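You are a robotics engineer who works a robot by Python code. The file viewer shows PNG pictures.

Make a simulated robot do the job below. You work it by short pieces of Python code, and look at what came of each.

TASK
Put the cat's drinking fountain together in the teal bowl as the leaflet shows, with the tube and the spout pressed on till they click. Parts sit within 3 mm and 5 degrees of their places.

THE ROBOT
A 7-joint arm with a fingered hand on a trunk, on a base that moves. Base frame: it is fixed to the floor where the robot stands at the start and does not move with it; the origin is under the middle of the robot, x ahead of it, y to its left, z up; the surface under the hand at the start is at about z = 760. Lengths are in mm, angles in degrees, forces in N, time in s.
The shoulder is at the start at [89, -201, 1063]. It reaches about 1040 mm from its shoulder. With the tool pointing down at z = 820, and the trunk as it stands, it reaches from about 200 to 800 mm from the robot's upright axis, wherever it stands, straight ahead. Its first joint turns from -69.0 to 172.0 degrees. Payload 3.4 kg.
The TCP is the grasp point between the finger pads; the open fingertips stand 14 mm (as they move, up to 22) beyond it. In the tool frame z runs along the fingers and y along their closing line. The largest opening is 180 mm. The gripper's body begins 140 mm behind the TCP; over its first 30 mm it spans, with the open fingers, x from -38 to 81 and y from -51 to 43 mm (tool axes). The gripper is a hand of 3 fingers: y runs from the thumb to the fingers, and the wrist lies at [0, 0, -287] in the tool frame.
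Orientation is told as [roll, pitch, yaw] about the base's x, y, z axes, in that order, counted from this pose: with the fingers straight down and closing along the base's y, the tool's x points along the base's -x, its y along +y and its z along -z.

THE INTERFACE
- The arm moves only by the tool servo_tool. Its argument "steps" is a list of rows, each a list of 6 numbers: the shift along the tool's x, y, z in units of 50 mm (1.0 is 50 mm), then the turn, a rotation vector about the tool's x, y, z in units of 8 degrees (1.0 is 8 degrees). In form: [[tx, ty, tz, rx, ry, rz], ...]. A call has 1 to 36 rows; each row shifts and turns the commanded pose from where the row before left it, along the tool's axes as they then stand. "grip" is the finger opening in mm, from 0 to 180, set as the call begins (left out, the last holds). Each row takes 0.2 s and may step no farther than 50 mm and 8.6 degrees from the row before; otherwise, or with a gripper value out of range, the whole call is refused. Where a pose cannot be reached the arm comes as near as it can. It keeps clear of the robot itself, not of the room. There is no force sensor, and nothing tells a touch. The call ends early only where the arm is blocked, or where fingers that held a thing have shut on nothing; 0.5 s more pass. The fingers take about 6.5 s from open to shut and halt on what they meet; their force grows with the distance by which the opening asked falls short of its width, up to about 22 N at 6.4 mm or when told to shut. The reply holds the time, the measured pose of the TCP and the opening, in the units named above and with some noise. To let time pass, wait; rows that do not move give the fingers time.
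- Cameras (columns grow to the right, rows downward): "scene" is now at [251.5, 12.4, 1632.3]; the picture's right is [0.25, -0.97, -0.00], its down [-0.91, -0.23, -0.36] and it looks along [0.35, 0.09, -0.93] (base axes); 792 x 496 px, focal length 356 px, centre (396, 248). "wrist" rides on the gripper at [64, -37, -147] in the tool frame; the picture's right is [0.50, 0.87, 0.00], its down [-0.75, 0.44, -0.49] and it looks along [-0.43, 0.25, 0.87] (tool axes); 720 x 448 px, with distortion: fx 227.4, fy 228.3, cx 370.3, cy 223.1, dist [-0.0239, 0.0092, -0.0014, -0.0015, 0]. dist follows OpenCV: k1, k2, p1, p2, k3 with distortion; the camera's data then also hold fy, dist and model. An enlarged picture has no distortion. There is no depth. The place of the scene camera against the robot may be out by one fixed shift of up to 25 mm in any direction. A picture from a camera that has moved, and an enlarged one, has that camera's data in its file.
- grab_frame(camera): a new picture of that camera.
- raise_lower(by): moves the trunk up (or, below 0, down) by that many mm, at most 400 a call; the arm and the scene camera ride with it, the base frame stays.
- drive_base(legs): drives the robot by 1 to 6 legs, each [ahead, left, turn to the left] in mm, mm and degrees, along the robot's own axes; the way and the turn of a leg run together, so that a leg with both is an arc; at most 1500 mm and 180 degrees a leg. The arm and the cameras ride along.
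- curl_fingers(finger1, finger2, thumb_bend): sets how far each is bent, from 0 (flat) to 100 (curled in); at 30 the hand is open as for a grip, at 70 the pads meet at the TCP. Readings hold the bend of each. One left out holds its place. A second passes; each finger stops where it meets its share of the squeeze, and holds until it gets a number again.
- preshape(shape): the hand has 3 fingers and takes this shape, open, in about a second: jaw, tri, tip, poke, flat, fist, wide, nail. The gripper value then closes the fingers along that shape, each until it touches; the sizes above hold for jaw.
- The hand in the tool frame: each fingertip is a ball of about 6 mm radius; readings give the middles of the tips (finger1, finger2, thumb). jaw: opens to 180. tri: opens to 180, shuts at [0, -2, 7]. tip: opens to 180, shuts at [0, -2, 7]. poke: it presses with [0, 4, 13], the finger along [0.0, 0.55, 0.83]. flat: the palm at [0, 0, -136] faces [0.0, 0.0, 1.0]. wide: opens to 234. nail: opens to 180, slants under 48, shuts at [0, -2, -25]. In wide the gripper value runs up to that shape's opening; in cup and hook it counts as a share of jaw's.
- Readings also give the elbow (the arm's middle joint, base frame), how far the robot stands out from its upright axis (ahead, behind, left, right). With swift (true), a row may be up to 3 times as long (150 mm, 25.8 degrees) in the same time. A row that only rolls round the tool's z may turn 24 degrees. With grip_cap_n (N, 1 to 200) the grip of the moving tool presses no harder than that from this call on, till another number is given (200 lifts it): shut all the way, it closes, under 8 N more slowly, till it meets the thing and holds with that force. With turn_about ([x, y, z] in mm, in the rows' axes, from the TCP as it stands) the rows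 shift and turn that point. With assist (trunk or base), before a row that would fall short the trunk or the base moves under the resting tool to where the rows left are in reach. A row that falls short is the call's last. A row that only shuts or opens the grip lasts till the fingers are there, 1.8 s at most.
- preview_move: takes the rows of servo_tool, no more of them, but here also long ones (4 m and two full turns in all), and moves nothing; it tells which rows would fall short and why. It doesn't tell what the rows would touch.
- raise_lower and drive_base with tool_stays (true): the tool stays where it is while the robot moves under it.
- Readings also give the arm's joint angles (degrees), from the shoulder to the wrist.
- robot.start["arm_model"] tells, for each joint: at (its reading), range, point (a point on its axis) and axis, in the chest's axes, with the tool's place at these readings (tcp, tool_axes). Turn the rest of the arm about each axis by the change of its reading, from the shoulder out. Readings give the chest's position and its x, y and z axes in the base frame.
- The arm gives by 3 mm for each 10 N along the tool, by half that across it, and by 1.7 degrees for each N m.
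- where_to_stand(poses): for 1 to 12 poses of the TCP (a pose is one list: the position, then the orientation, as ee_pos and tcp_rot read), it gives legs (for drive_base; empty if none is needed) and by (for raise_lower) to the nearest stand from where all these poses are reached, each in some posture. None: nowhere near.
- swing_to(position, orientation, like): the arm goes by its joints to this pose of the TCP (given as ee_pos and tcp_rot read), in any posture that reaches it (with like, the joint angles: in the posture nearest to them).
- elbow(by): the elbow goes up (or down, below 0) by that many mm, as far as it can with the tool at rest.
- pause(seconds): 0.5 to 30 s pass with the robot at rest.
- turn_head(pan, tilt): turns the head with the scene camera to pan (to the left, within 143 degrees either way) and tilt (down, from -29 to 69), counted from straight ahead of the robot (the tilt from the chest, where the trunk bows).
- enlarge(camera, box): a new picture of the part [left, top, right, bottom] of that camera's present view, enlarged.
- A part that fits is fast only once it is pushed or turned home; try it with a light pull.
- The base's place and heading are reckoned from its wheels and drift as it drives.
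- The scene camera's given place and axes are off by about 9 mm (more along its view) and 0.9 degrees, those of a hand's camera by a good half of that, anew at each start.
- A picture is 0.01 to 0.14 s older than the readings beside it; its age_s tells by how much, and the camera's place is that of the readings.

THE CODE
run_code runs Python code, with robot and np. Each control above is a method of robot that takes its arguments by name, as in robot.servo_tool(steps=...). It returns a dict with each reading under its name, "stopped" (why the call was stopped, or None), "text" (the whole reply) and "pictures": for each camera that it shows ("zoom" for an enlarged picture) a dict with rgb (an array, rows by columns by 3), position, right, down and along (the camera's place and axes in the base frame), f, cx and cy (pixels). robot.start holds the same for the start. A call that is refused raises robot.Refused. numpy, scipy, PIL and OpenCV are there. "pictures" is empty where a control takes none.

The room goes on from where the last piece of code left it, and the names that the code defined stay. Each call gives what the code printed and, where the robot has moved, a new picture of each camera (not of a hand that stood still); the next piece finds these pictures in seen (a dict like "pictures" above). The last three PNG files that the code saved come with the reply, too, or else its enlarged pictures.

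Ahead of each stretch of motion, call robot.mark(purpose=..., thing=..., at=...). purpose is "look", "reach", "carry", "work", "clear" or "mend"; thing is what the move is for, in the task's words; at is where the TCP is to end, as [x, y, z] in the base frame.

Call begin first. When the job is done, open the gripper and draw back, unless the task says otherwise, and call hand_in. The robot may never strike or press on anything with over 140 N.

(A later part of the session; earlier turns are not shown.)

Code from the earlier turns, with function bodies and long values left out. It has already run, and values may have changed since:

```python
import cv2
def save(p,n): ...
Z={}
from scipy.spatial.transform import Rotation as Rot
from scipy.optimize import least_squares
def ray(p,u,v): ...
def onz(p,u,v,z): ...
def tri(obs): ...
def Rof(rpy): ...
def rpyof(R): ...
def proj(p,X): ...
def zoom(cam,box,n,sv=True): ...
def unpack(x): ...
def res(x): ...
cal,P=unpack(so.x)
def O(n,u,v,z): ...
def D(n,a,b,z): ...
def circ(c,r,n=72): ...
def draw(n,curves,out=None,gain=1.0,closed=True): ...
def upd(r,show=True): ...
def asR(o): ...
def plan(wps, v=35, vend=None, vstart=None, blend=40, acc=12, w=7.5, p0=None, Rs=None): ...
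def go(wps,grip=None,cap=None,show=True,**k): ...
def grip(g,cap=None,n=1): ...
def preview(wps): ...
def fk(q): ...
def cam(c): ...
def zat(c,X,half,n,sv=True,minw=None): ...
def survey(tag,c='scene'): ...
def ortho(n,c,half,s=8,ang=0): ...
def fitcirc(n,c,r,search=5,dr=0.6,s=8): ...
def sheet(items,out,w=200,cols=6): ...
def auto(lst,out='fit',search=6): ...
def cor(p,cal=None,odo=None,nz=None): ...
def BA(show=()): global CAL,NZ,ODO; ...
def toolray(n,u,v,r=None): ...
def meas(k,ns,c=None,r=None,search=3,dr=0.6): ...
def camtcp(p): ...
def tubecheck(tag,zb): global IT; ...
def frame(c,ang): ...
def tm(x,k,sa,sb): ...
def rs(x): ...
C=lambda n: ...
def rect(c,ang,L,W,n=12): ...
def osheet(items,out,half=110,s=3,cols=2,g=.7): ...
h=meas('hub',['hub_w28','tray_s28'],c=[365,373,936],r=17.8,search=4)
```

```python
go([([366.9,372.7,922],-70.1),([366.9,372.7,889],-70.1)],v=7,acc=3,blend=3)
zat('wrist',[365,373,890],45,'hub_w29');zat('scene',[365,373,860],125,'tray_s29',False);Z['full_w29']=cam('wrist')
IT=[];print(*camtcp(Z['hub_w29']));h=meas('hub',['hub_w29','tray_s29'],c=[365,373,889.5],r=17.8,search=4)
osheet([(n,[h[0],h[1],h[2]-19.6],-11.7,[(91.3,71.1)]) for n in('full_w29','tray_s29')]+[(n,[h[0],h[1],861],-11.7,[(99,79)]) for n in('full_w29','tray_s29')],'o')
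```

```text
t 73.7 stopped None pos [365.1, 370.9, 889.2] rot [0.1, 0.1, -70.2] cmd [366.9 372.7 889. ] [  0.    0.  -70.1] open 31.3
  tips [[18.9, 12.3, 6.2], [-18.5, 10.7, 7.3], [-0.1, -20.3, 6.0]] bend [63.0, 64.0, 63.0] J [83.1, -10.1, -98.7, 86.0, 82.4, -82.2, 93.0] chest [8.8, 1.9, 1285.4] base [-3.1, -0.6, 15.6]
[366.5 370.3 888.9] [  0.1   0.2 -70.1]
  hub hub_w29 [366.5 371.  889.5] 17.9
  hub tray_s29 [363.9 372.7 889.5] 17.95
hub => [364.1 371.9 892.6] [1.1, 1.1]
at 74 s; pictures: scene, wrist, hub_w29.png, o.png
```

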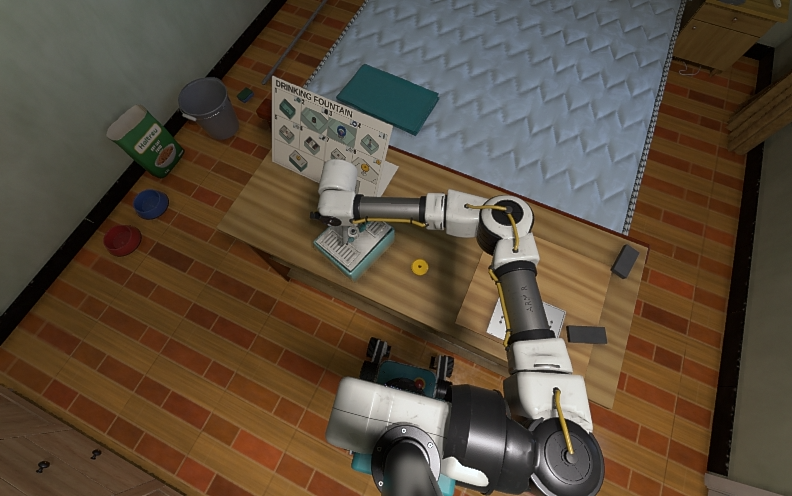

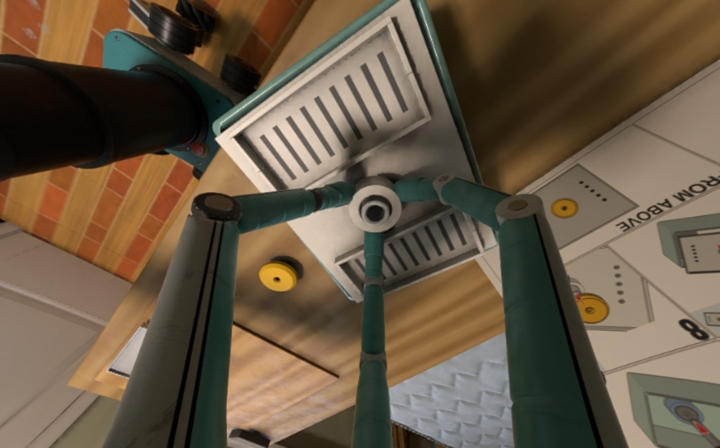

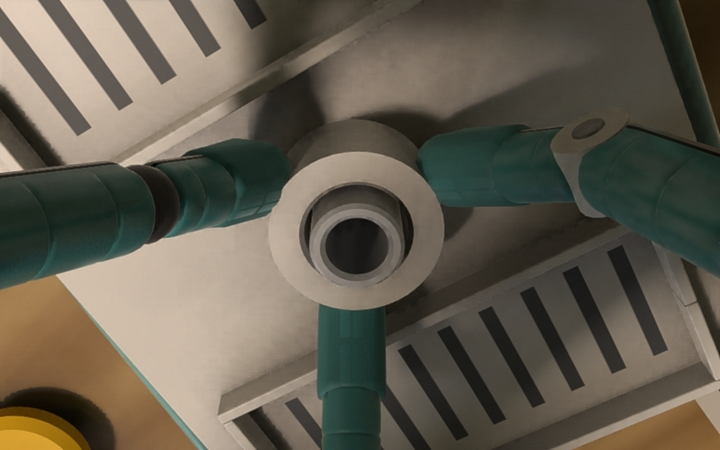

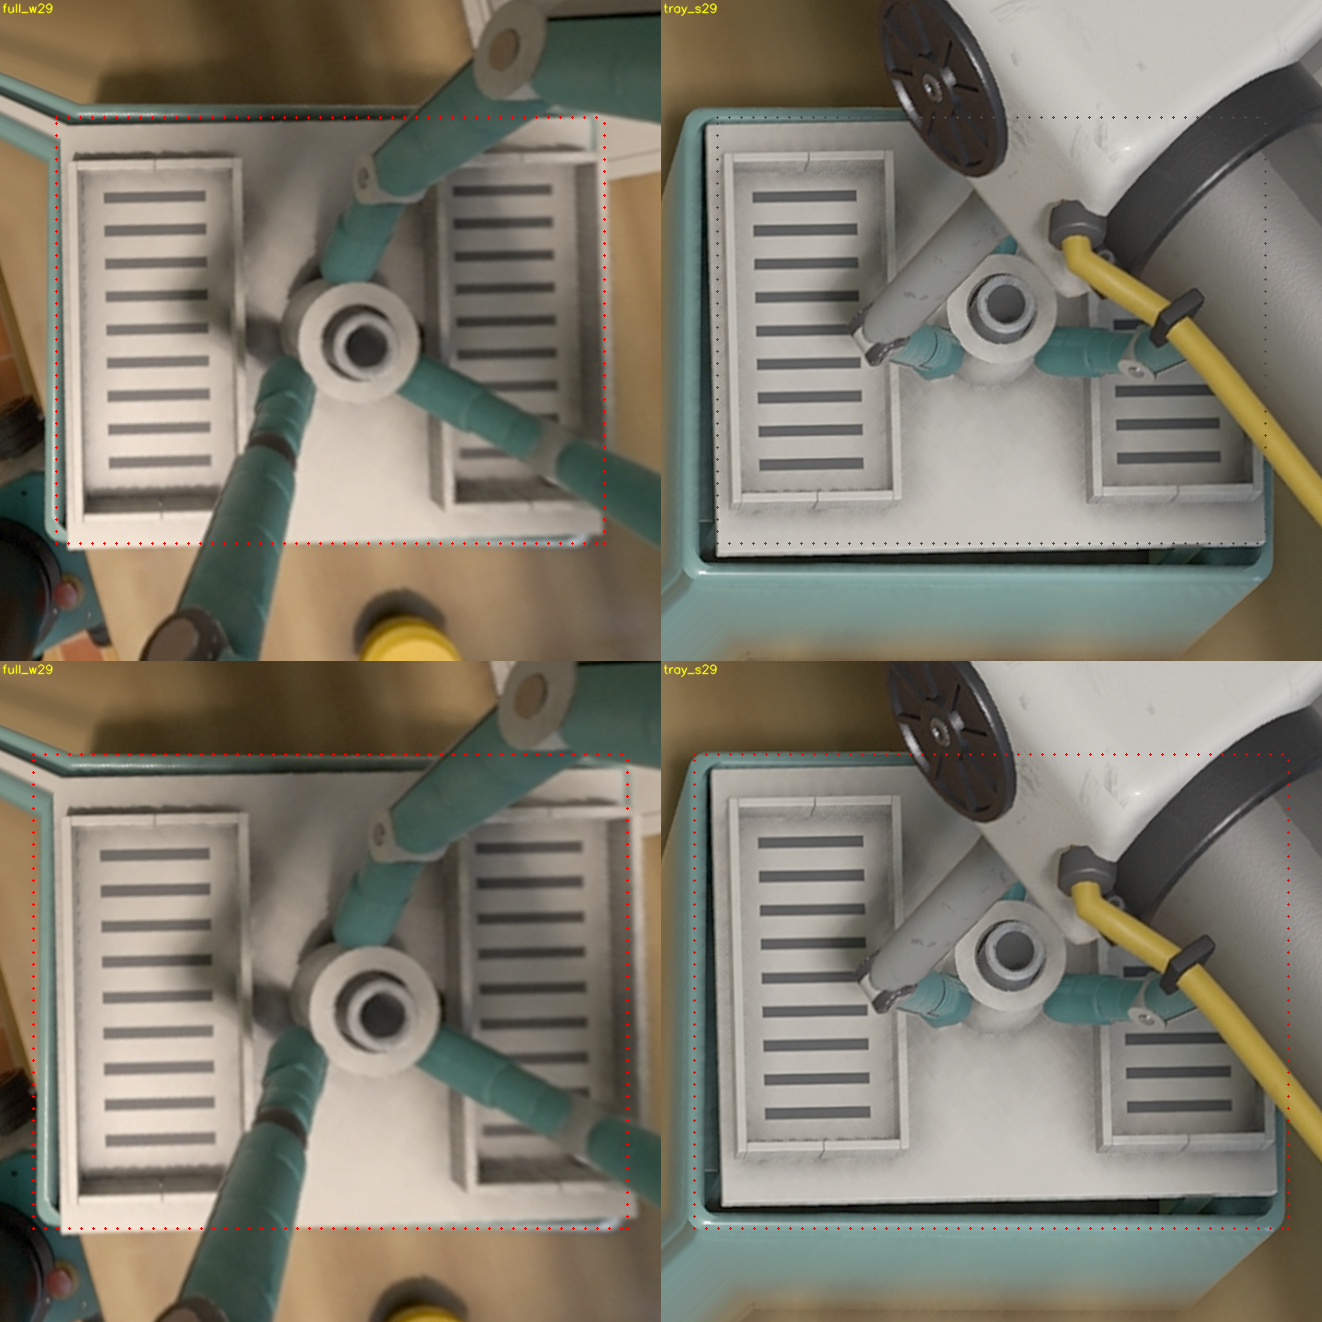

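```python
go([([366.8,372.8,886],-71.2),([366.8,372.8,848],-71.2)],v=5,acc=1.5,blend=1)
zat('wrist',[365,373,860],45,'hub_w30',False);zat('scene',[365,373,850],125,'tray_s30',False);Z['full_w30']=cam('wrist')
IT=[];print(*camtcp(Z['hub_w30']));h=meas('hub',['hub_w30','tray_s30'],c=[365,373,850],r=17.8,search=4)
osheet([(n,[h[0],h[1],h[2]-19.6],-11.7,[(91.3,71.1)]) for n in('full_w30','tray_s30')],'o')
```

```text
t 76.1 stopped None pos [364.3, 371.8, 850.0] rot [0.1, 0.1, -71.3] cmd [366.8 372.8 848. ] [  0.    0.  -71.2] open 31.4
  tips [[18.9, 12.3, 6.2], [-16.1, 10.8, 7.3], [-0.9, -20.0, 6.8]] bend [63.0, 64.0, 63.0] J [79.6, -10.8, -101.1, 83.3, 79.5, -79.9, 93.1] chest [8.5, 1.4, 1285.5] base [-3.1, -0.6, 15.6]
[366.9 371.9 850.9] [  0.1   0.2 -71.3]
  hub hub_w30 [366.6 371.8 850. ] 18.15
  hub tray_s30 [363.9 373.1 850. ] 17.95
hub => [364.4 372.5 852.6] [1.2, 1.2]
at 76 s; pictures: scene, wrist, o.png
```

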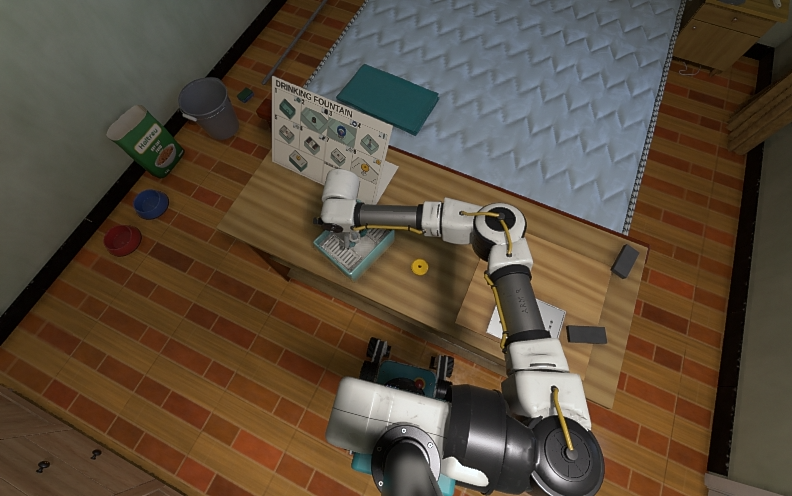

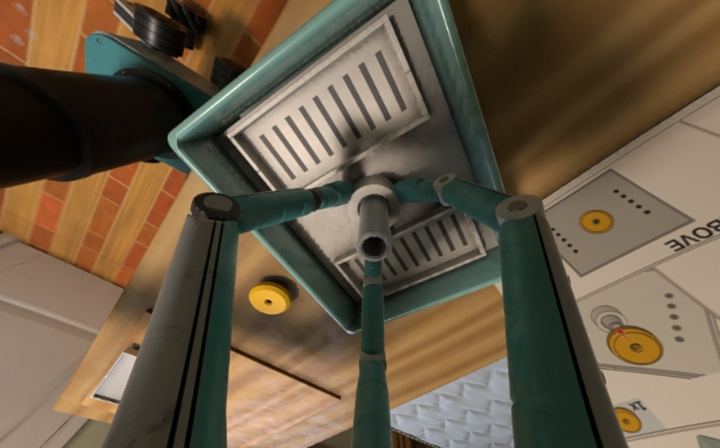

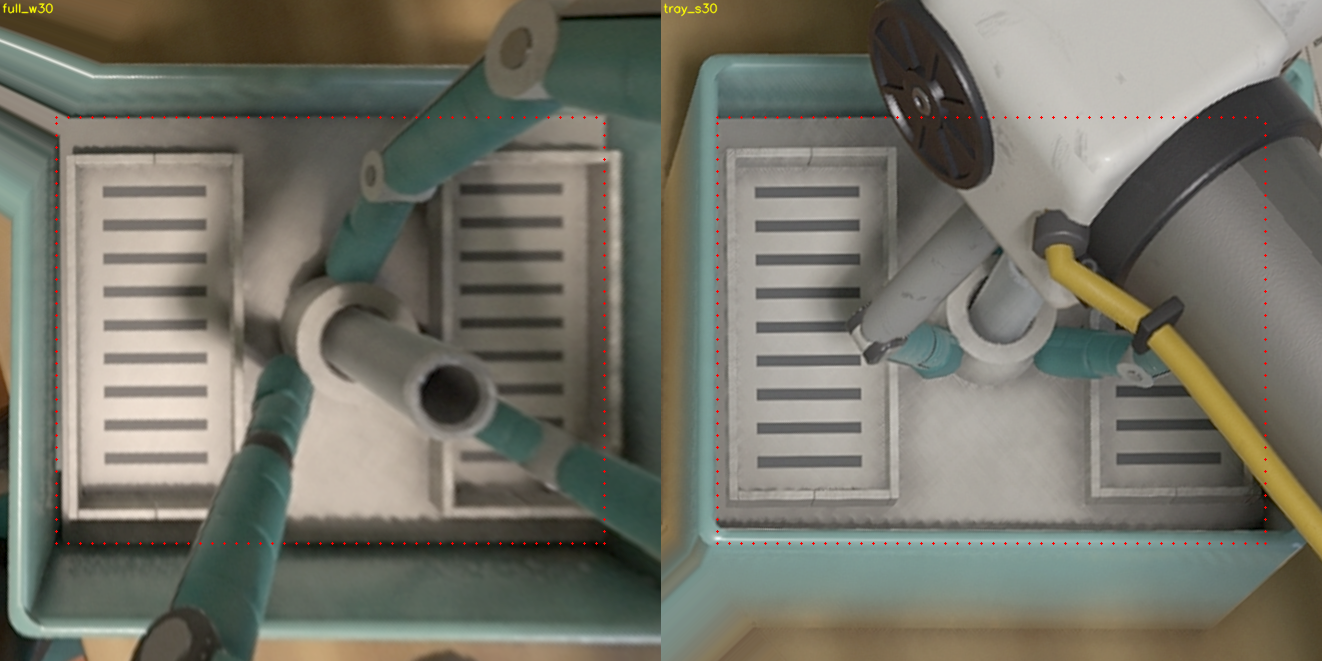

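```python
zat('scene',[740,-400,780],65,'pad2_s30',False);zat('scene',[460,-370,780],70,'pad1_s30',False)
for n in('pad2_s30','pad2_w27','pad1_s30'): draw(n,[],gain=1.6)
```

```text
at 76 s; pictures: pad2_s30_d.png, pad2_w27_d.png, pad1_s30_d.png
```

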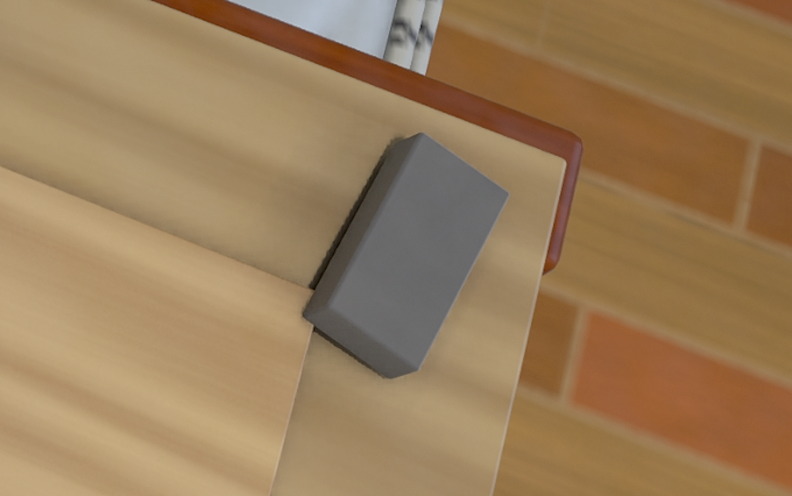

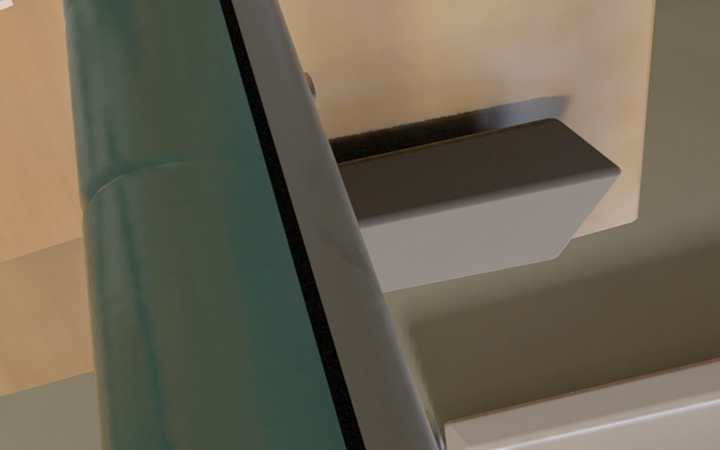

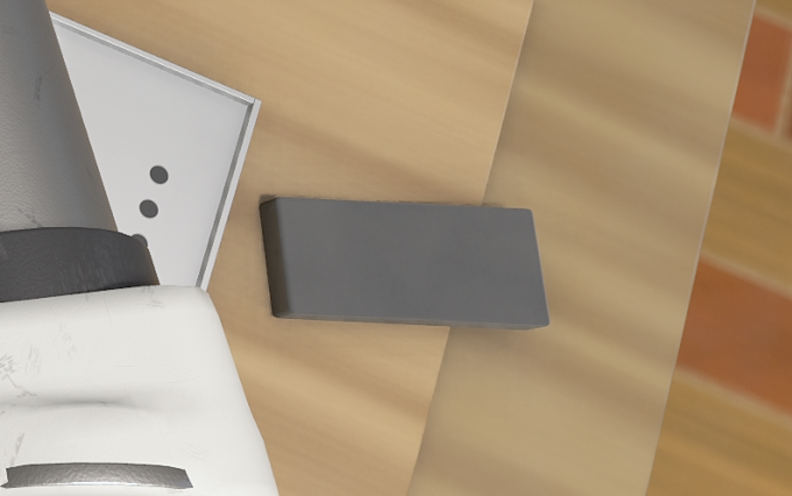

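```python
for n in('pad1_w27','pad1_w25','wtray'): draw(n,[],gain=1.6)
```

```text
at 76 s; pictures: pad1_w27_d.png, pad1_w25_d.png, wtray_d.png
```

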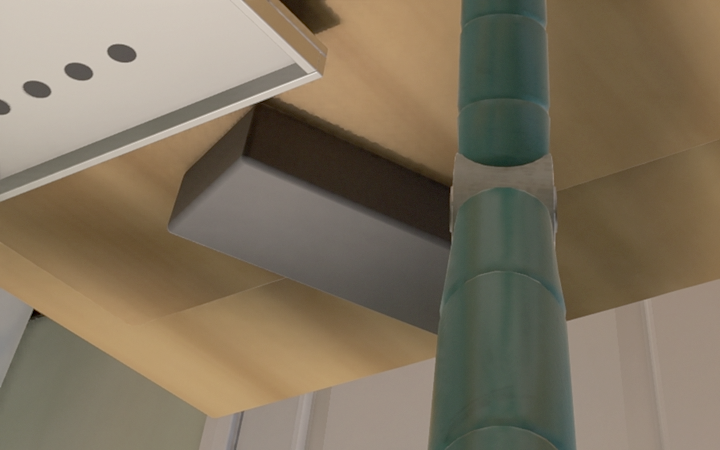

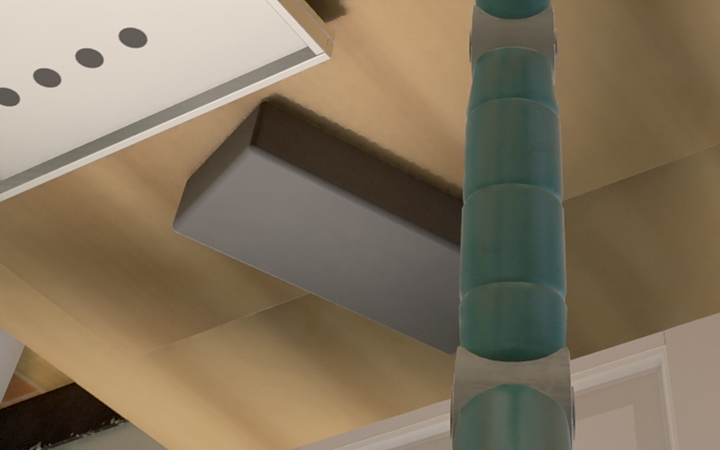

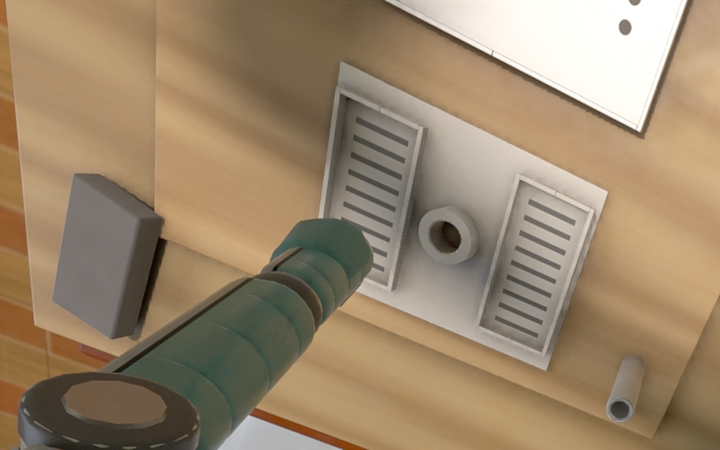

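```python
def boxpts(pose,dim,s):
    R=Rot.from_euler('xyz',pose[3:6],degrees=True).as_matrix();return np.array(pose[:3])+(np.atleast_2d(s)*np.array(dim)/2)@R.T
# pad1: local x toward the free (right) end, y toward far side ; pad2: x toward far end, y to the left
o1={'pad1':[((1,1,1),576,116),((1,-1,1),665,323),((-1,1,-1),119,234),((-1,-1,-1),200,441)],
'pad1_s30':[((1,1,1),533,208),((1,-1,1),550,325),((-1,1,1),276,197),((-1,1,-1),259,202),((-1,-1,-1),273,318),((1,-1,-1),531,330)],
'pad1_w27':[((-1,1,1),243,155),((-1,-1,1),166,232),((-1,1,-1),256,102),((-1,-1,-1),184,173)],
'pad1_w25':[((-1,1,1),251,144),((-1,-1,1),171,229),((-1,1,-1),263,97),((-1,-1,-1),189,177)]}
o2={'pad2_s30':[((1,1,1),421,131),((1,-1,1),509,193),((-1,-1,1),418,371),((-1,1,1),328,307),((-1,1,-1),302,315),((-1,-1,-1),390,380)],
'pad2_w27':[((1,1,1),622,172),((1,1,-1),555,117),((1,-1,1),558,258)],
'wtray':[((-1,-1,1),74,173),((-1,1,1),146,221),((1,1,1),113,339),((1,-1,1),52,301),((-1,1,-1),164,219),((-1,-1,-1),99,174)],
'pad2':[((-1,1,-1),275,328),((-1,-1,-1),444,398),((-1,-1,1),495,375),((-1,1,1),321,306)]}
def rs(x):
    r=[];j=0
    for o,pose in((o1,x[3:9]),(o2,x[9:15])):
        for n,l in o.items():
            p=cor(Z[n]);d=x[15+3*j:18+3*j];j+=1
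            for s_,u,v in l: r+=list((proj(p,boxpts(pose,x[:3],s_)+d)[0]-[u,v])/1.5)
            r+=list(d/1.2)
    return r
so=least_squares(rs,np.r_[105,48,17,460,-372,780,0,0,-62,740,-400,775,0,0,-7,np.zeros(24)]);print(so.x[:3],so.x[3:9],so.x[9:15],np.abs(so.fun).max());PD=so.x[:3];PAD1=so.x[3:9];PAD2=so.x[9:15]
print(so.x[15:].reshape(-1,3))
# finger joints at several openings
e=np.array([.866,.5,0]);nn=np.array([.5,-.866,0])
def fj(p,u,v,off):
    p=dict(p);p['cam']='wrist';p['t']=99;t,rp=camtcp(p);o,d=ray(cor(p),u,v);R=Rof(rp);o=R.T@(o-t);d=R.T@d;X=o+d*(off-o@nn)/(d@nn);return round(X@e,1),round(X[2],1)
p=robot.start['pictures']['wrist']
for op,m,dd in [(180,(587,193),(539,137)),(73,(556,198),(475,164)),(54,(539,199),(459,173)),(38,(523,203),(446,177)),(16,(502,208),(430,184))]: print(op,fj(p,*m,9),fj(p,*dd,8))
```

```text
[106.5  48.3  17.7] [ 456.8 -374.2  779.4    0.2   -1.3  -63.1] [ 741.7 -407.1  775.3    7.9    1.    -6.7] 3.0198157738195732
[[ 0.8  0.7  0.1]
 [-0.7  0.2  0. ]
 [-0.2  0.  -0.4]
 [ 0.2 -0.9  0.3]
 [-0.5 -0.4 -0.3]
 [-0.4 -1.2  1. ]
 [ 0.5  1.1 -0.5]
 [ 0.4  0.4 -0.1]]
180 (np.float64(74.6), np.float64(-80.9)) (np.float64(91.5), np.float64(-31.6))
73 (np.float64(68.5), np.float64(-77.4)) (np.float64(63.5), np.float64(-25.7))
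54 (np.float64(65.3), np.float64(-74.4)) (np.float64(54.6), np.float64(-26.6))
38 (np.float64(61.1), np.float64(-72.9)) (np.float64(48.4), np.float64(-23.5))
16 (np.float64(55.3), np.float64(-70.6)) (np.float64(39.5), np.float64(-22.0))
at 76 s; pictures: none, as the robot has not moved
```

```python
def padgrip(pose,phi,d=34.0,below=5.2):
    R=Rot.from_euler('xyz',pose[3:6],degrees=True).as_matrix()
    rel=phi-pose[5];u=R@[np.cos(np.radians(rel)),np.sin(np.radians(rel)),0]
    return pose[:3]-d*u+R[:,2]*(PD[2]/2-below+7),R@Rof([0,0,rel-210])
g1,R1=padgrip(np.r_[PAD1[:3],0,0,PAD1[5]],206.9);g2,R2=padgrip(PAD2,263.3);print(g1,rpyof(R1),g2,rpyof(R2))
B=frame([364.8,372.5,0],-11.5)
preview([([366.8,372.8,935],-71.2),(g1+[0,0,110],R1),(g1,R1),(g1+[0,0,110],R1),(B([-25.4,0,935])[0],-41.5),(B([-25.4,0,850])[0],-41.5),(B([-25.4,0,935])[0],-41.5),(g2+[0,0,110],R2),(g2,R2),(g2+[0,0,110],R2)])
robot.mark(purpose='clear',thing='tray',at=[366.8,372.8,930])
grip(42)
robot.mark(purpose='reach',thing='filter pad',at=[float(x) for x in g1])
go([([366.8,372.8,945],-71.2),(g1+[0,0,110],R1),(g1+[0,0,40],R1)],grip=142,v=44,acc=10,blend=35)
zat('wrist',PAD1[:3],70,'pad1_w31');zat('scene',PAD1[:3]+[0,0,20],90,'pad1_s31');zat('scene',[365,373,840],115,'tray_s31');Z['full_w31']=cam('wrist');print(*camtcp(Z['full_w31']))
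```

```text
[ 487.2 -358.8  790. ] [ 0.   0.  -3.1] [ 745.8 -375.1  790.5] [ 4.8 -6.3 53. ]
every row is in reach
fingertips at the last pose, as now bent (base frame): [[723.0, -383.0, 895.0], [745.0, -355.0, 899.0], [760.0, -386.0, 894.0]]
t 77.4 stopped None pos [365.2, 373.0, 848.1] rot [0.0, 0.0, -71.2] cmd [366.8 372.8 848. ] [  0.    0.  -71.2] open 41.5
  tips [[23.0, 13.3, 6.8], [-23.1, 12.1, 7.1], [0.4, -27.2, 6.7]] bend [61.0, 61.0, 61.0] J [79.4, -10.9, -101.3, 83.1, 79.4, -79.8, 93.0] chest [8.5, 1.6, 1285.4] base [-3.2, -0.6, 15.6]
t 83.3 stopped None pos [485.4, -360.2, 830.6] rot [0.1, -0.1, -3.2] cmd [ 487.2 -358.8  830. ] [ 0.   0.  -3.1] open 143.2
  tips [[66.9, 39.0, 7.9], [-67.3, 39.4, 8.1], [0.6, -78.5, 6.5]] bend [39.0, 38.0, 38.0] J [78.5, 90.3, -106.1, 123.4, 72.9, -66.4, -34.4] chest [8.2, -5.3, 1286.7] base [-3.1, -0.6, 15.6]
[ 485.9 -360.3  830. ] [ 0.1 -0.1 -3.2]
at 83 s; pictures: scene, wrist, pad1_w31.png, pad1_s31.png, tray_s31.png
```

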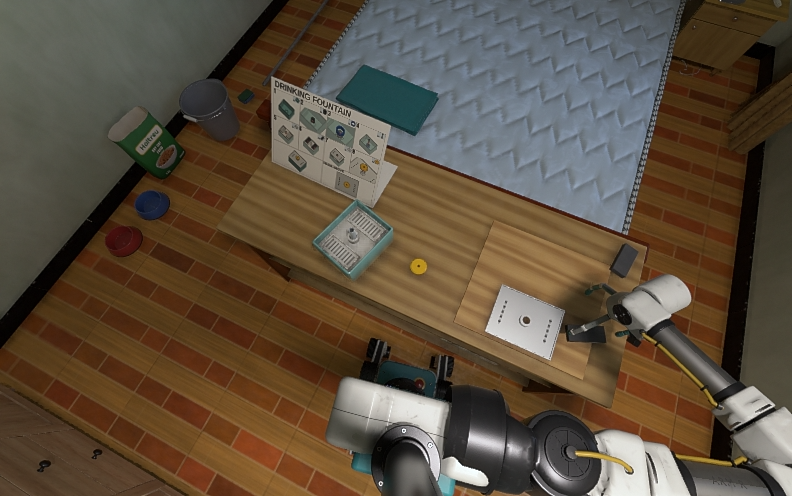

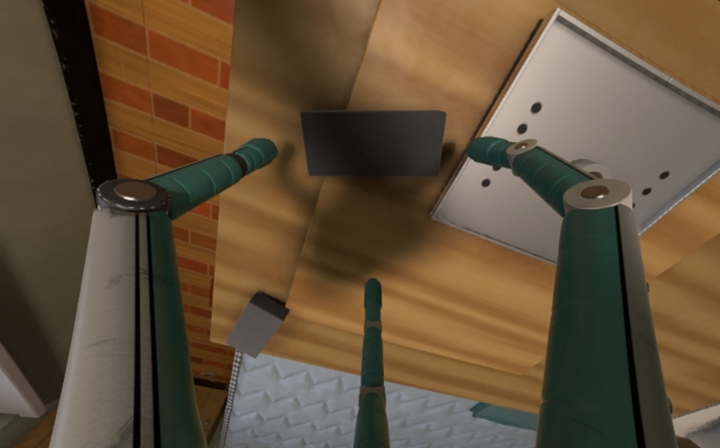

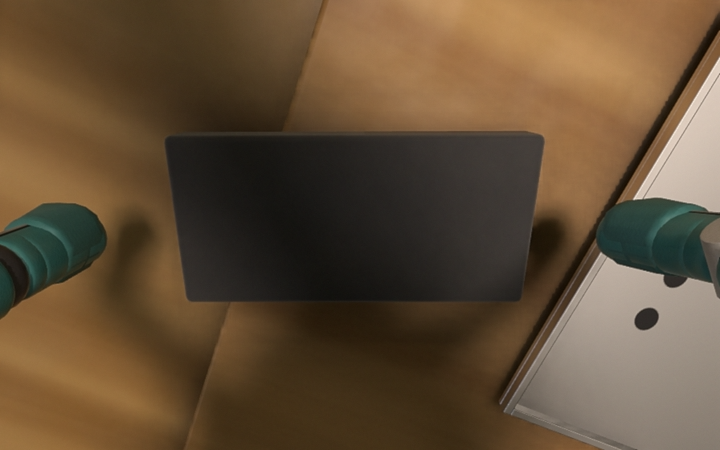

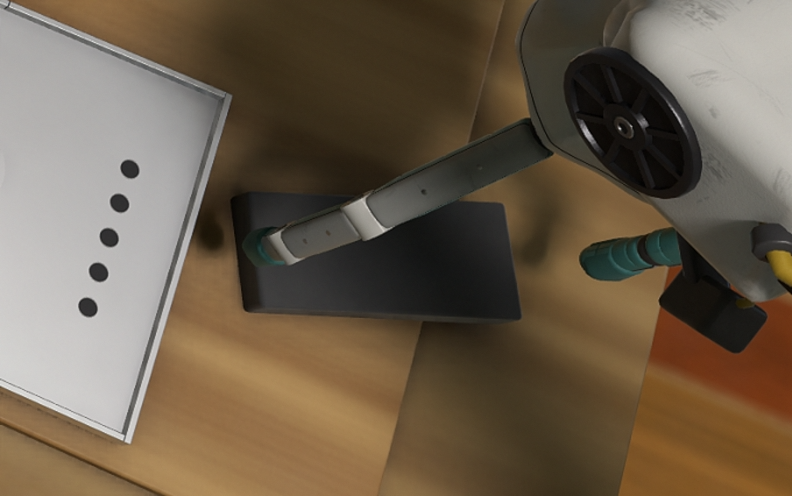

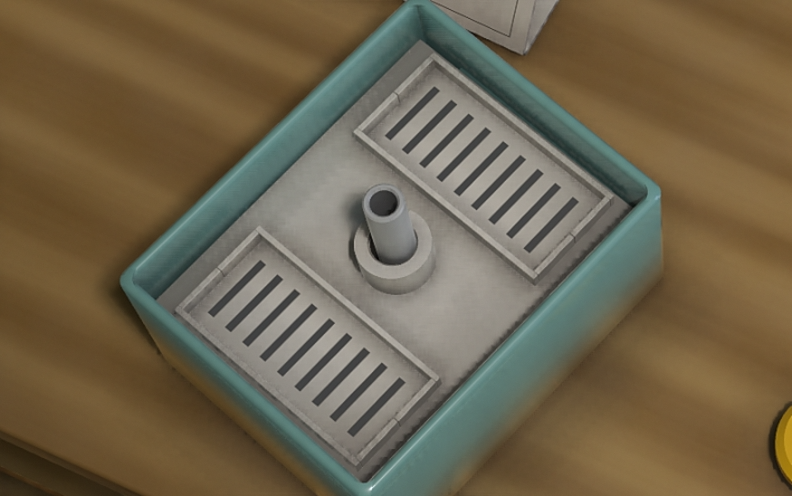

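```python
AX=np.array([-0.4,-0.85,0])
def handaxis(n):
    t,rp=camtcp(Z[n]);return t+Rof(rp)@AX,Rof(rp)
q=np.array([O('pad1_w31',*a,787.7) for a in[(164,136),(545,135),(521,301),(187,301)]]);print(q,q.mean(0),np.linalg.norm(q[1]-q[0]),np.linalg.norm(q[2]-q[3]),np.linalg.norm(q[2]-q[1]),np.linalg.norm(q[3]-q[0]))
d=(q[0]-q[1])+(q[3]-q[2]);print(np.degrees(np.arctan2(d[1],d[0])))
t,R=handaxis('pad1_w31');want=q.mean(0)-34*R@[.866,-.5,0];print(t,want,want-t)
osheet([('tray_s31',[363.6,372.5,839.7],-11.4,[(32,87.2,-57.7,57.7),(-87.2,-32,-57.7,57.7)])],'o',s=4,cols=1)
```

```text
[[ 458.  -435.3  787.7]
 [ 409.8 -339.5  787.7]
 [ 452.5 -317.8  787.7]
 [ 500.9 -413.8  787.7]] [ 455.3 -376.6  787.7] 107.27460537188269 107.49360695992762 47.94669691021238 47.90769092758297
-63.260627797613836
[ 486.3 -361.1  830. ] [ 485.6 -361.3  787.8] [ -0.7  -0.1 -42.2]
at 83 s; pictures: o.png
```

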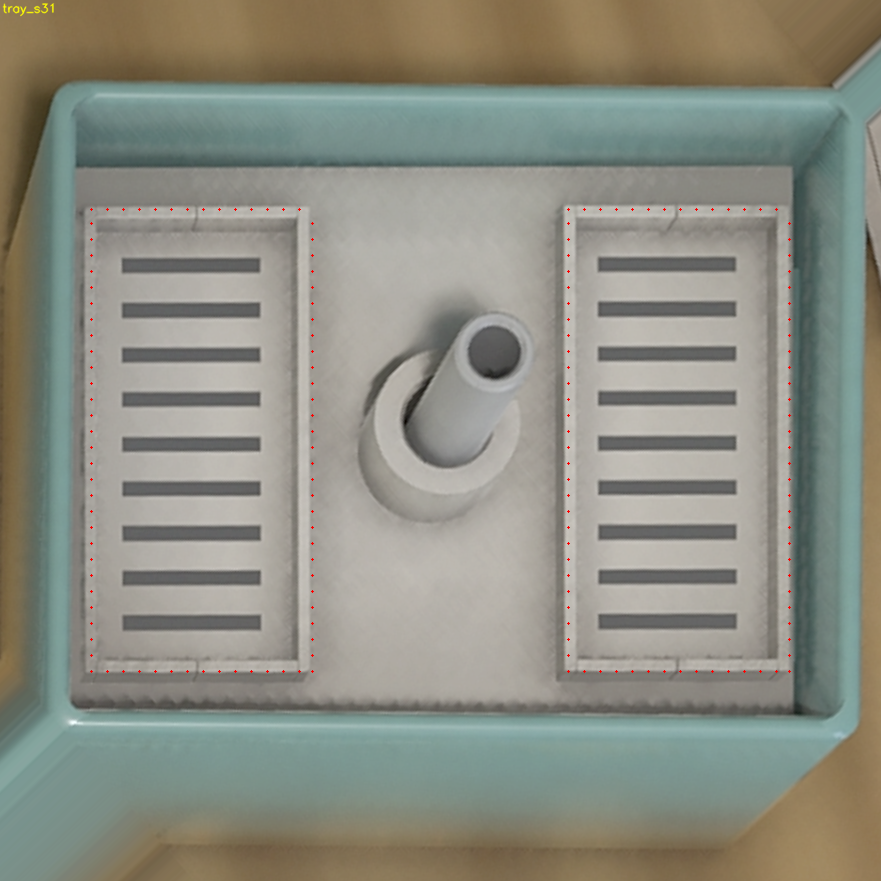

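```python
go([([486.5,-358.9,789.3],-3.2)],grip=136,v=14,acc=5)
zat('wrist',PAD1[:3]+[0,0,8],60,'pad1_w32')
grip(116,cap=7)
zat('wrist',PAD1[:3]+[0,0,8],60,'pad1_w33');zat('scene',PAD1[:3]+[0,0,10],70,'pad1_s33');print(*camtcp(Z['pad1_w33']))
```

```text
t 85.0 stopped None pos [483.6, -360.3, 790.5] rot [0.1, -0.1, -3.2] cmd [ 486.5 -358.9  789.3] [ 0.   0.  -3.2] open 136.2
  tips [[63.8, 36.2, 7.8], [-64.4, 37.6, 7.2], [0.6, -74.8, 6.8]] bend [40.0, 40.0, 40.0] J [74.5, 87.6, -108.2, 120.6, 69.5, -61.1, -32.7] chest [8.3, -5.2, 1286.7] base [-3.1, -0.6, 15.6]
t 86.4 stopped None pos [483.4, -360.7, 790.3] rot [0.1, -0.1, -3.2] cmd [ 486.5 -358.9  789.3] [ 0.   0.  -3.2] open 113.6
  tips [[58.0, 36.5, 6.9], [-46.4, 27.0, 7.8], [0.3, -65.6, 6.7]] bend [42.0, 49.0, 44.0] J [74.5, 87.7, -108.3, 120.6, 69.5, -61.0, -32.7] chest [8.3, -5.2, 1286.6] base [-3.1, -0.6, 15.6]
[ 484.1 -360.6  791.6] [ 0.1 -0.2 -3.2]
at 86 s; pictures: scene, wrist, pad1_w32.png, pad1_w33.png, pad1_s33.png
```

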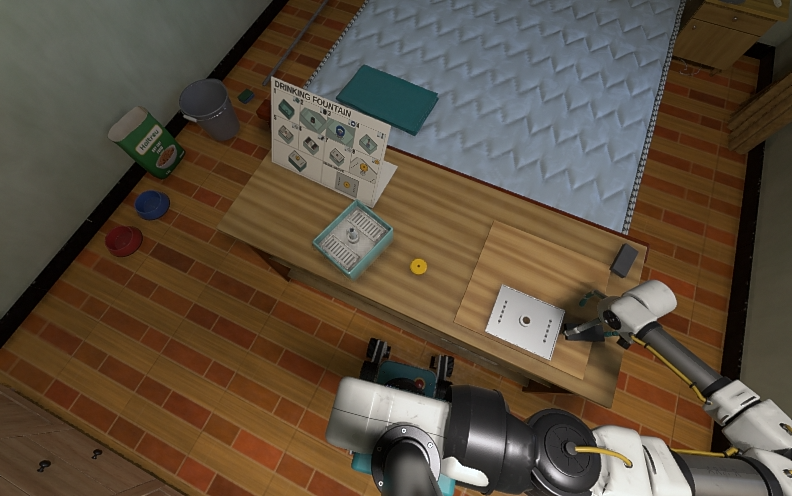

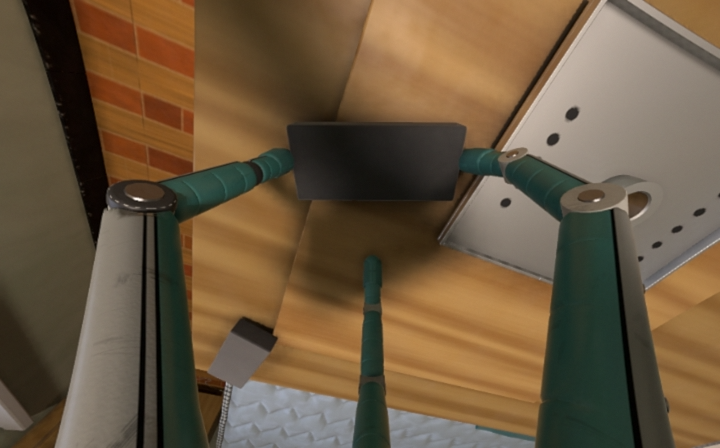

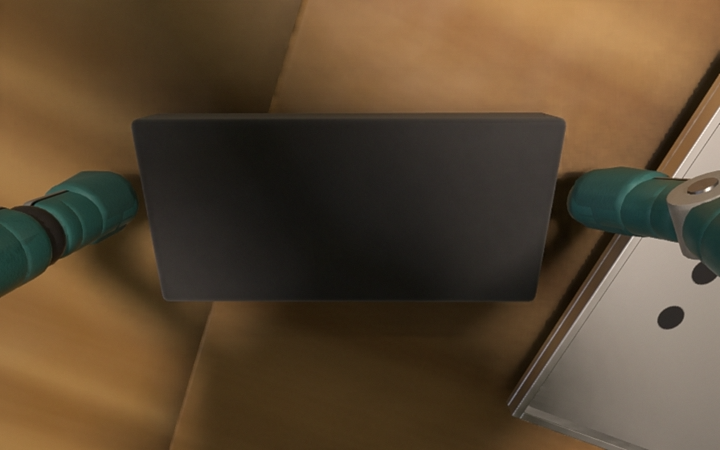

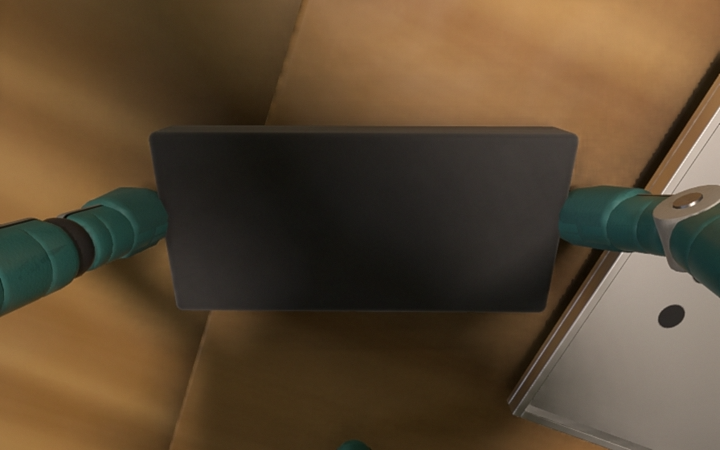

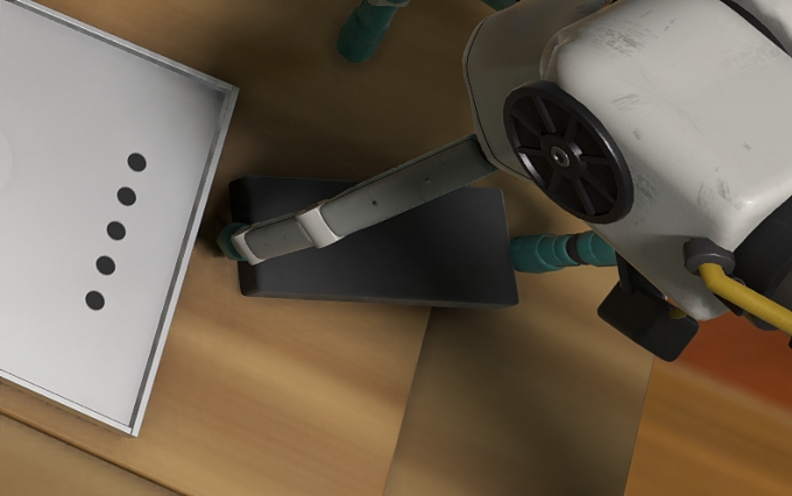

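```python
B=frame([364.8,372.5,0],-11.3)
robot.mark(purpose='carry',thing='filter pad',at=[float(x) for x in B([91.5,0,853])[0]])
go([([486.5,-358.9,815],-3.2)],v=9,acc=4)
zat('wrist',PAD1[:3]+[0,0,34],60,'pad1_w34');zat('scene',PAD1[:3]+[0,0,30],70,'pad1_s34');print(*camtcp(Z['pad1_w34']))
```

```text
t 88.0 stopped None pos [483.7, -357.7, 816.0] rot [0.1, -0.2, -3.2] cmd [ 486.5 -358.9  815. ] [ 0.   0.  -3.2] open 113.0
  tips [[59.9, 35.9, 6.9], [-47.0, 27.1, 7.7], [0.3, -65.6, 6.7]] bend [42.0, 49.0, 45.0] J [76.0, 89.2, -105.9, 122.6, 71.4, -64.4, -33.4] chest [8.3, -5.2, 1286.6] base [-3.1, -0.6, 15.6]
[ 486.9 -358.1  816. ] [ 0.1 -0.2 -3.2]
at 88 s; pictures: scene, wrist, pad1_w34.png, pad1_s34.png
```

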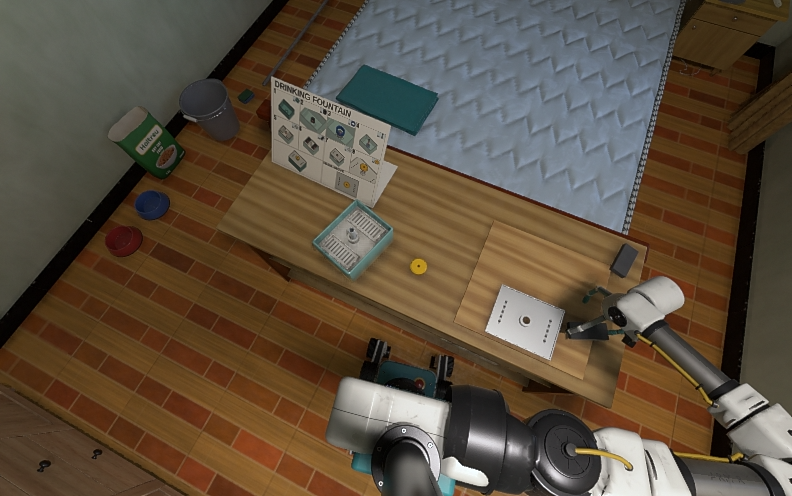

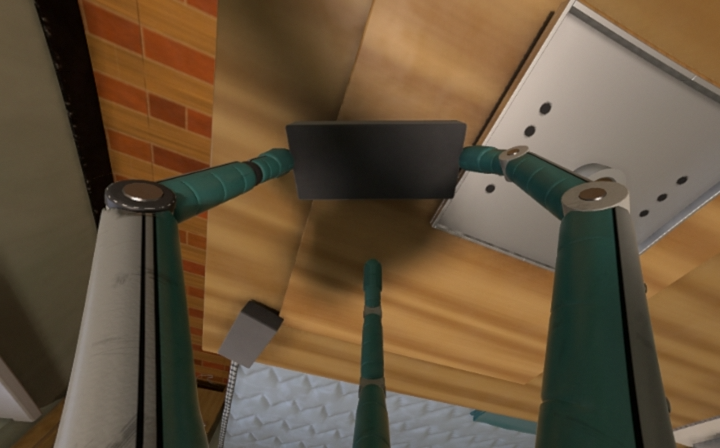

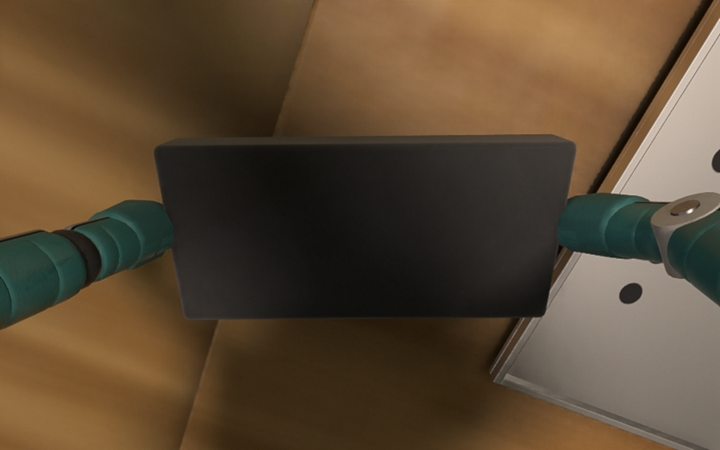

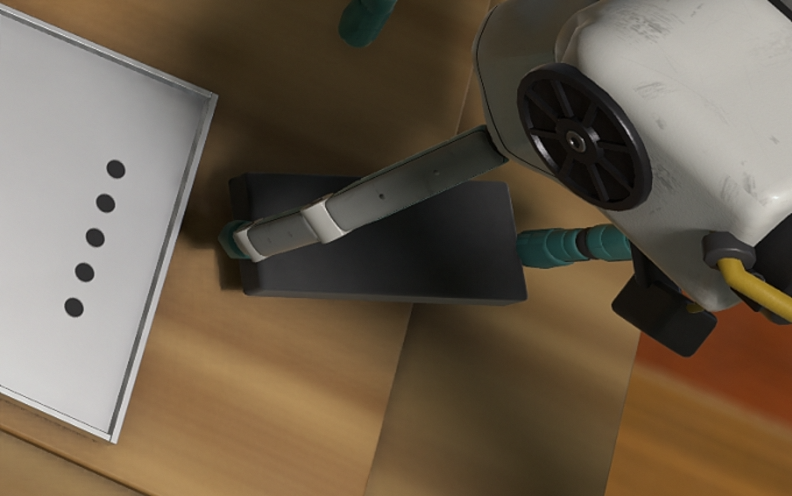

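```python
def padfit(n,uv,z):
    q=np.array([O(n,*a,z) for a in uv]);d=(q[1]-q[0])+(q[2]-q[3]);ang=np.degrees(np.arctan2(d[1],d[0]))
    print('pad',q.mean(0),round(ang,2),'sides',np.linalg.norm(q-np.roll(q,-1,0),axis=1));return q.mean(0),ang
c,ang=padfit('pad1_w34',[(154,146),(577,142),(544,317),(184,319)],812.5)
t,rp=camtcp(Z['pad1_w34']);off=Rof(rp).T@(c-t);print(off,ang-rp[2])
yaw=78.7-(ang-rp[2]);tg=B([59.6,0,0])[0]-Rof([0,0,yaw])@off+[0.4,0.5,0];tg[2]=885;print(tg,yaw)
go([([486.5,-340,870],-4),([470,150,910],-32),([tg[0],tg[1],910],yaw),(tg,yaw)],v=32,acc=6,blend=30)
zat('wrist',B([59.6,0,870])[0],75,'pad1_w35');zat('scene',B([45,0,860])[0],80,'pad1_s35');print(*camtcp(Z['pad1_w35']))
```

```text
pad [ 459.2 -371.1  812.5] 117.14 sides [107.1  47.8 107.2  47.8]
[ 26.9 -14.5   3.4] 120.31665389451493
[453.4 354.3 885. ] -41.616653894514926
t 94.7 stopped None pos [452.6, 353.8, 885.6] rot [0.0, -0.2, -41.6] cmd [453.4 354.3 885. ] [  0.    0.  -41.6] open 114.5
  tips [[59.5, 36.5, 7.5], [-48.4, 28.4, 8.0], [0.3, -65.6, 6.7]] bend [42.0, 48.0, 44.0] J [80.2, -6.9, -94.4, 76.9, 79.9, -84.8, 52.0] chest [10.0, 0.6, 1286.1] base [-3.1, -0.6, 15.6]
[453.1 353.5 886.2] [ -0.1  -0.2 -41.6]
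at 95 s; pictures: scene, wrist, pad1_w35.png, pad1_s35.png
```

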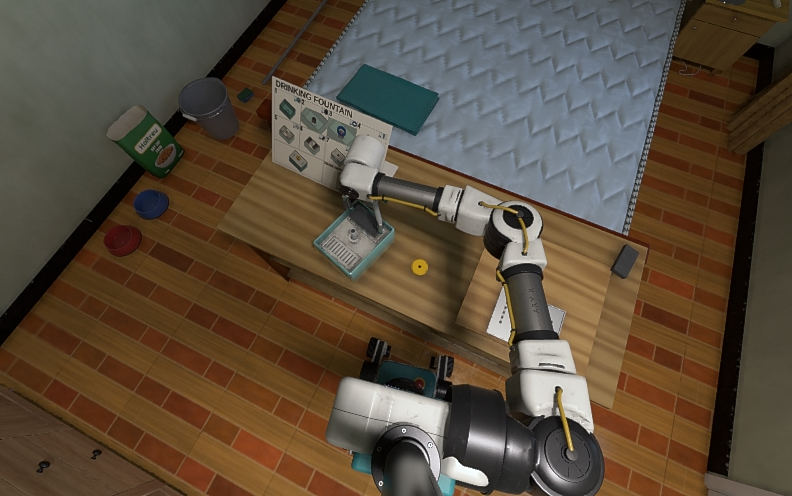

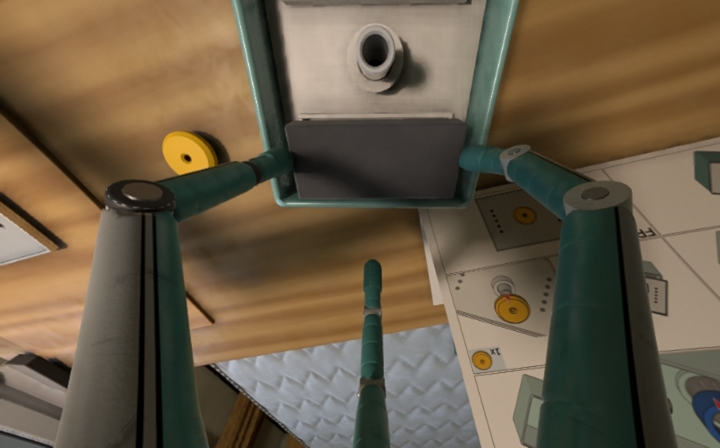

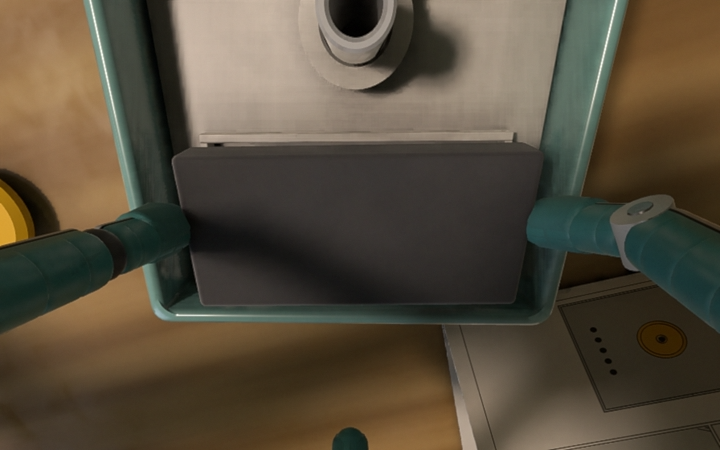

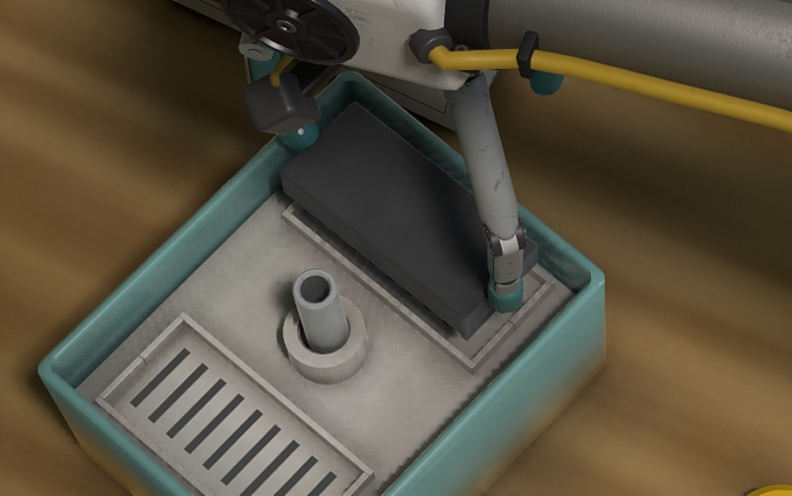

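```python
PD=np.array([107.2,47.9,17.7])
def padpose(obs,x0):
    def rs(x):
        r=[]
        for j,(n,l) in enumerate(obs.items()):
            p=cor(Z[n]);d=x[6:9] if j else np.zeros(3)
            for s_,u,v in l: r+=list(proj(p,boxpts(x,PD,s_)+d)[0]-[u,v])
        return r+list(x[6:9]/1.5)
    so=least_squares(rs,np.r_[x0,0,0,0]);print('pose',so.x,np.abs(so.fun).max());return so.x[:6]
# local x = picture right, local y = picture up (toward camera side)
x=padpose({'pad1_w35':[((-1,1,1),171,156),((1,1,1),544,151),((1,-1,1),515,303),((-1,-1,1),201,305),((-1,1,-1),187,147),((1,1,-1),528,142)],'pad1_s35':[((1,1,1),280,171),((1,-1,1),357,100),((-1,1,-1),469,340),((1,1,-1),283,190),((-1,-1,1),539,244)]},[423,361,874,0,0,78.7])
w=np.array([O('pad1_w35',199.5,135,839.7),O('pad1_w35',514,132,839.7)]);d=w[1]-w[0];wa=np.degrees(np.arctan2(d[1],d[0]));wc=w.mean(0)+28*np.array([np.cos(np.radians(wa-90)),np.sin(np.radians(wa-90)),0]);print(wc,wa,np.linalg.norm(d))
print('bottom centre',boxpts(x,PD,[0,0,-1]))
```

```text
pose [422.3 360.2 874.5   3.2  -1.8  79.3  -2.7  -0.    0.8] 2.7331209393144036
[424.9 360.2 839.7] 78.74376885272758 115.78990920796768
bottom centre [[421.9 360.5 865.7]]
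at 95 s; pictures: none, as the robot has not moved
```

```python
yaw-=0.5;tg=tg+[2.8,-0.5,0]
go([([tg[0],tg[1],880],yaw),([tg[0],tg[1],864],yaw)],v=7,acc=3,blend=3)
zat('wrist',B([59.6,0,852])[0],65,'pad1_w36');zat('scene',B([45,0,850])[0],80,'pad1_s36');print(*camtcp(Z['pad1_w36']))
```

```text
t 97.2 stopped None pos [456.4, 351.7, 864.2] rot [-0.2, -0.2, -42.1] cmd [456.2 353.8 864. ] [  0.    0.  -42.1] open 117.2
  tips [[59.5, 36.5, 7.5], [-51.9, 29.6, 7.8], [0.3, -65.6, 6.7]] bend [42.0, 46.0, 44.0] J [79.2, -7.4, -96.4, 75.0, 79.6, -82.6, 51.5] chest [9.5, 1.7, 1285.3] base [-3.1, -0.6, 15.6]
[456.1 353.2 864.7] [ -0.2  -0.1 -42.1]
at 97 s; pictures: scene, wrist, pad1_w36.png, pad1_s36.png
```

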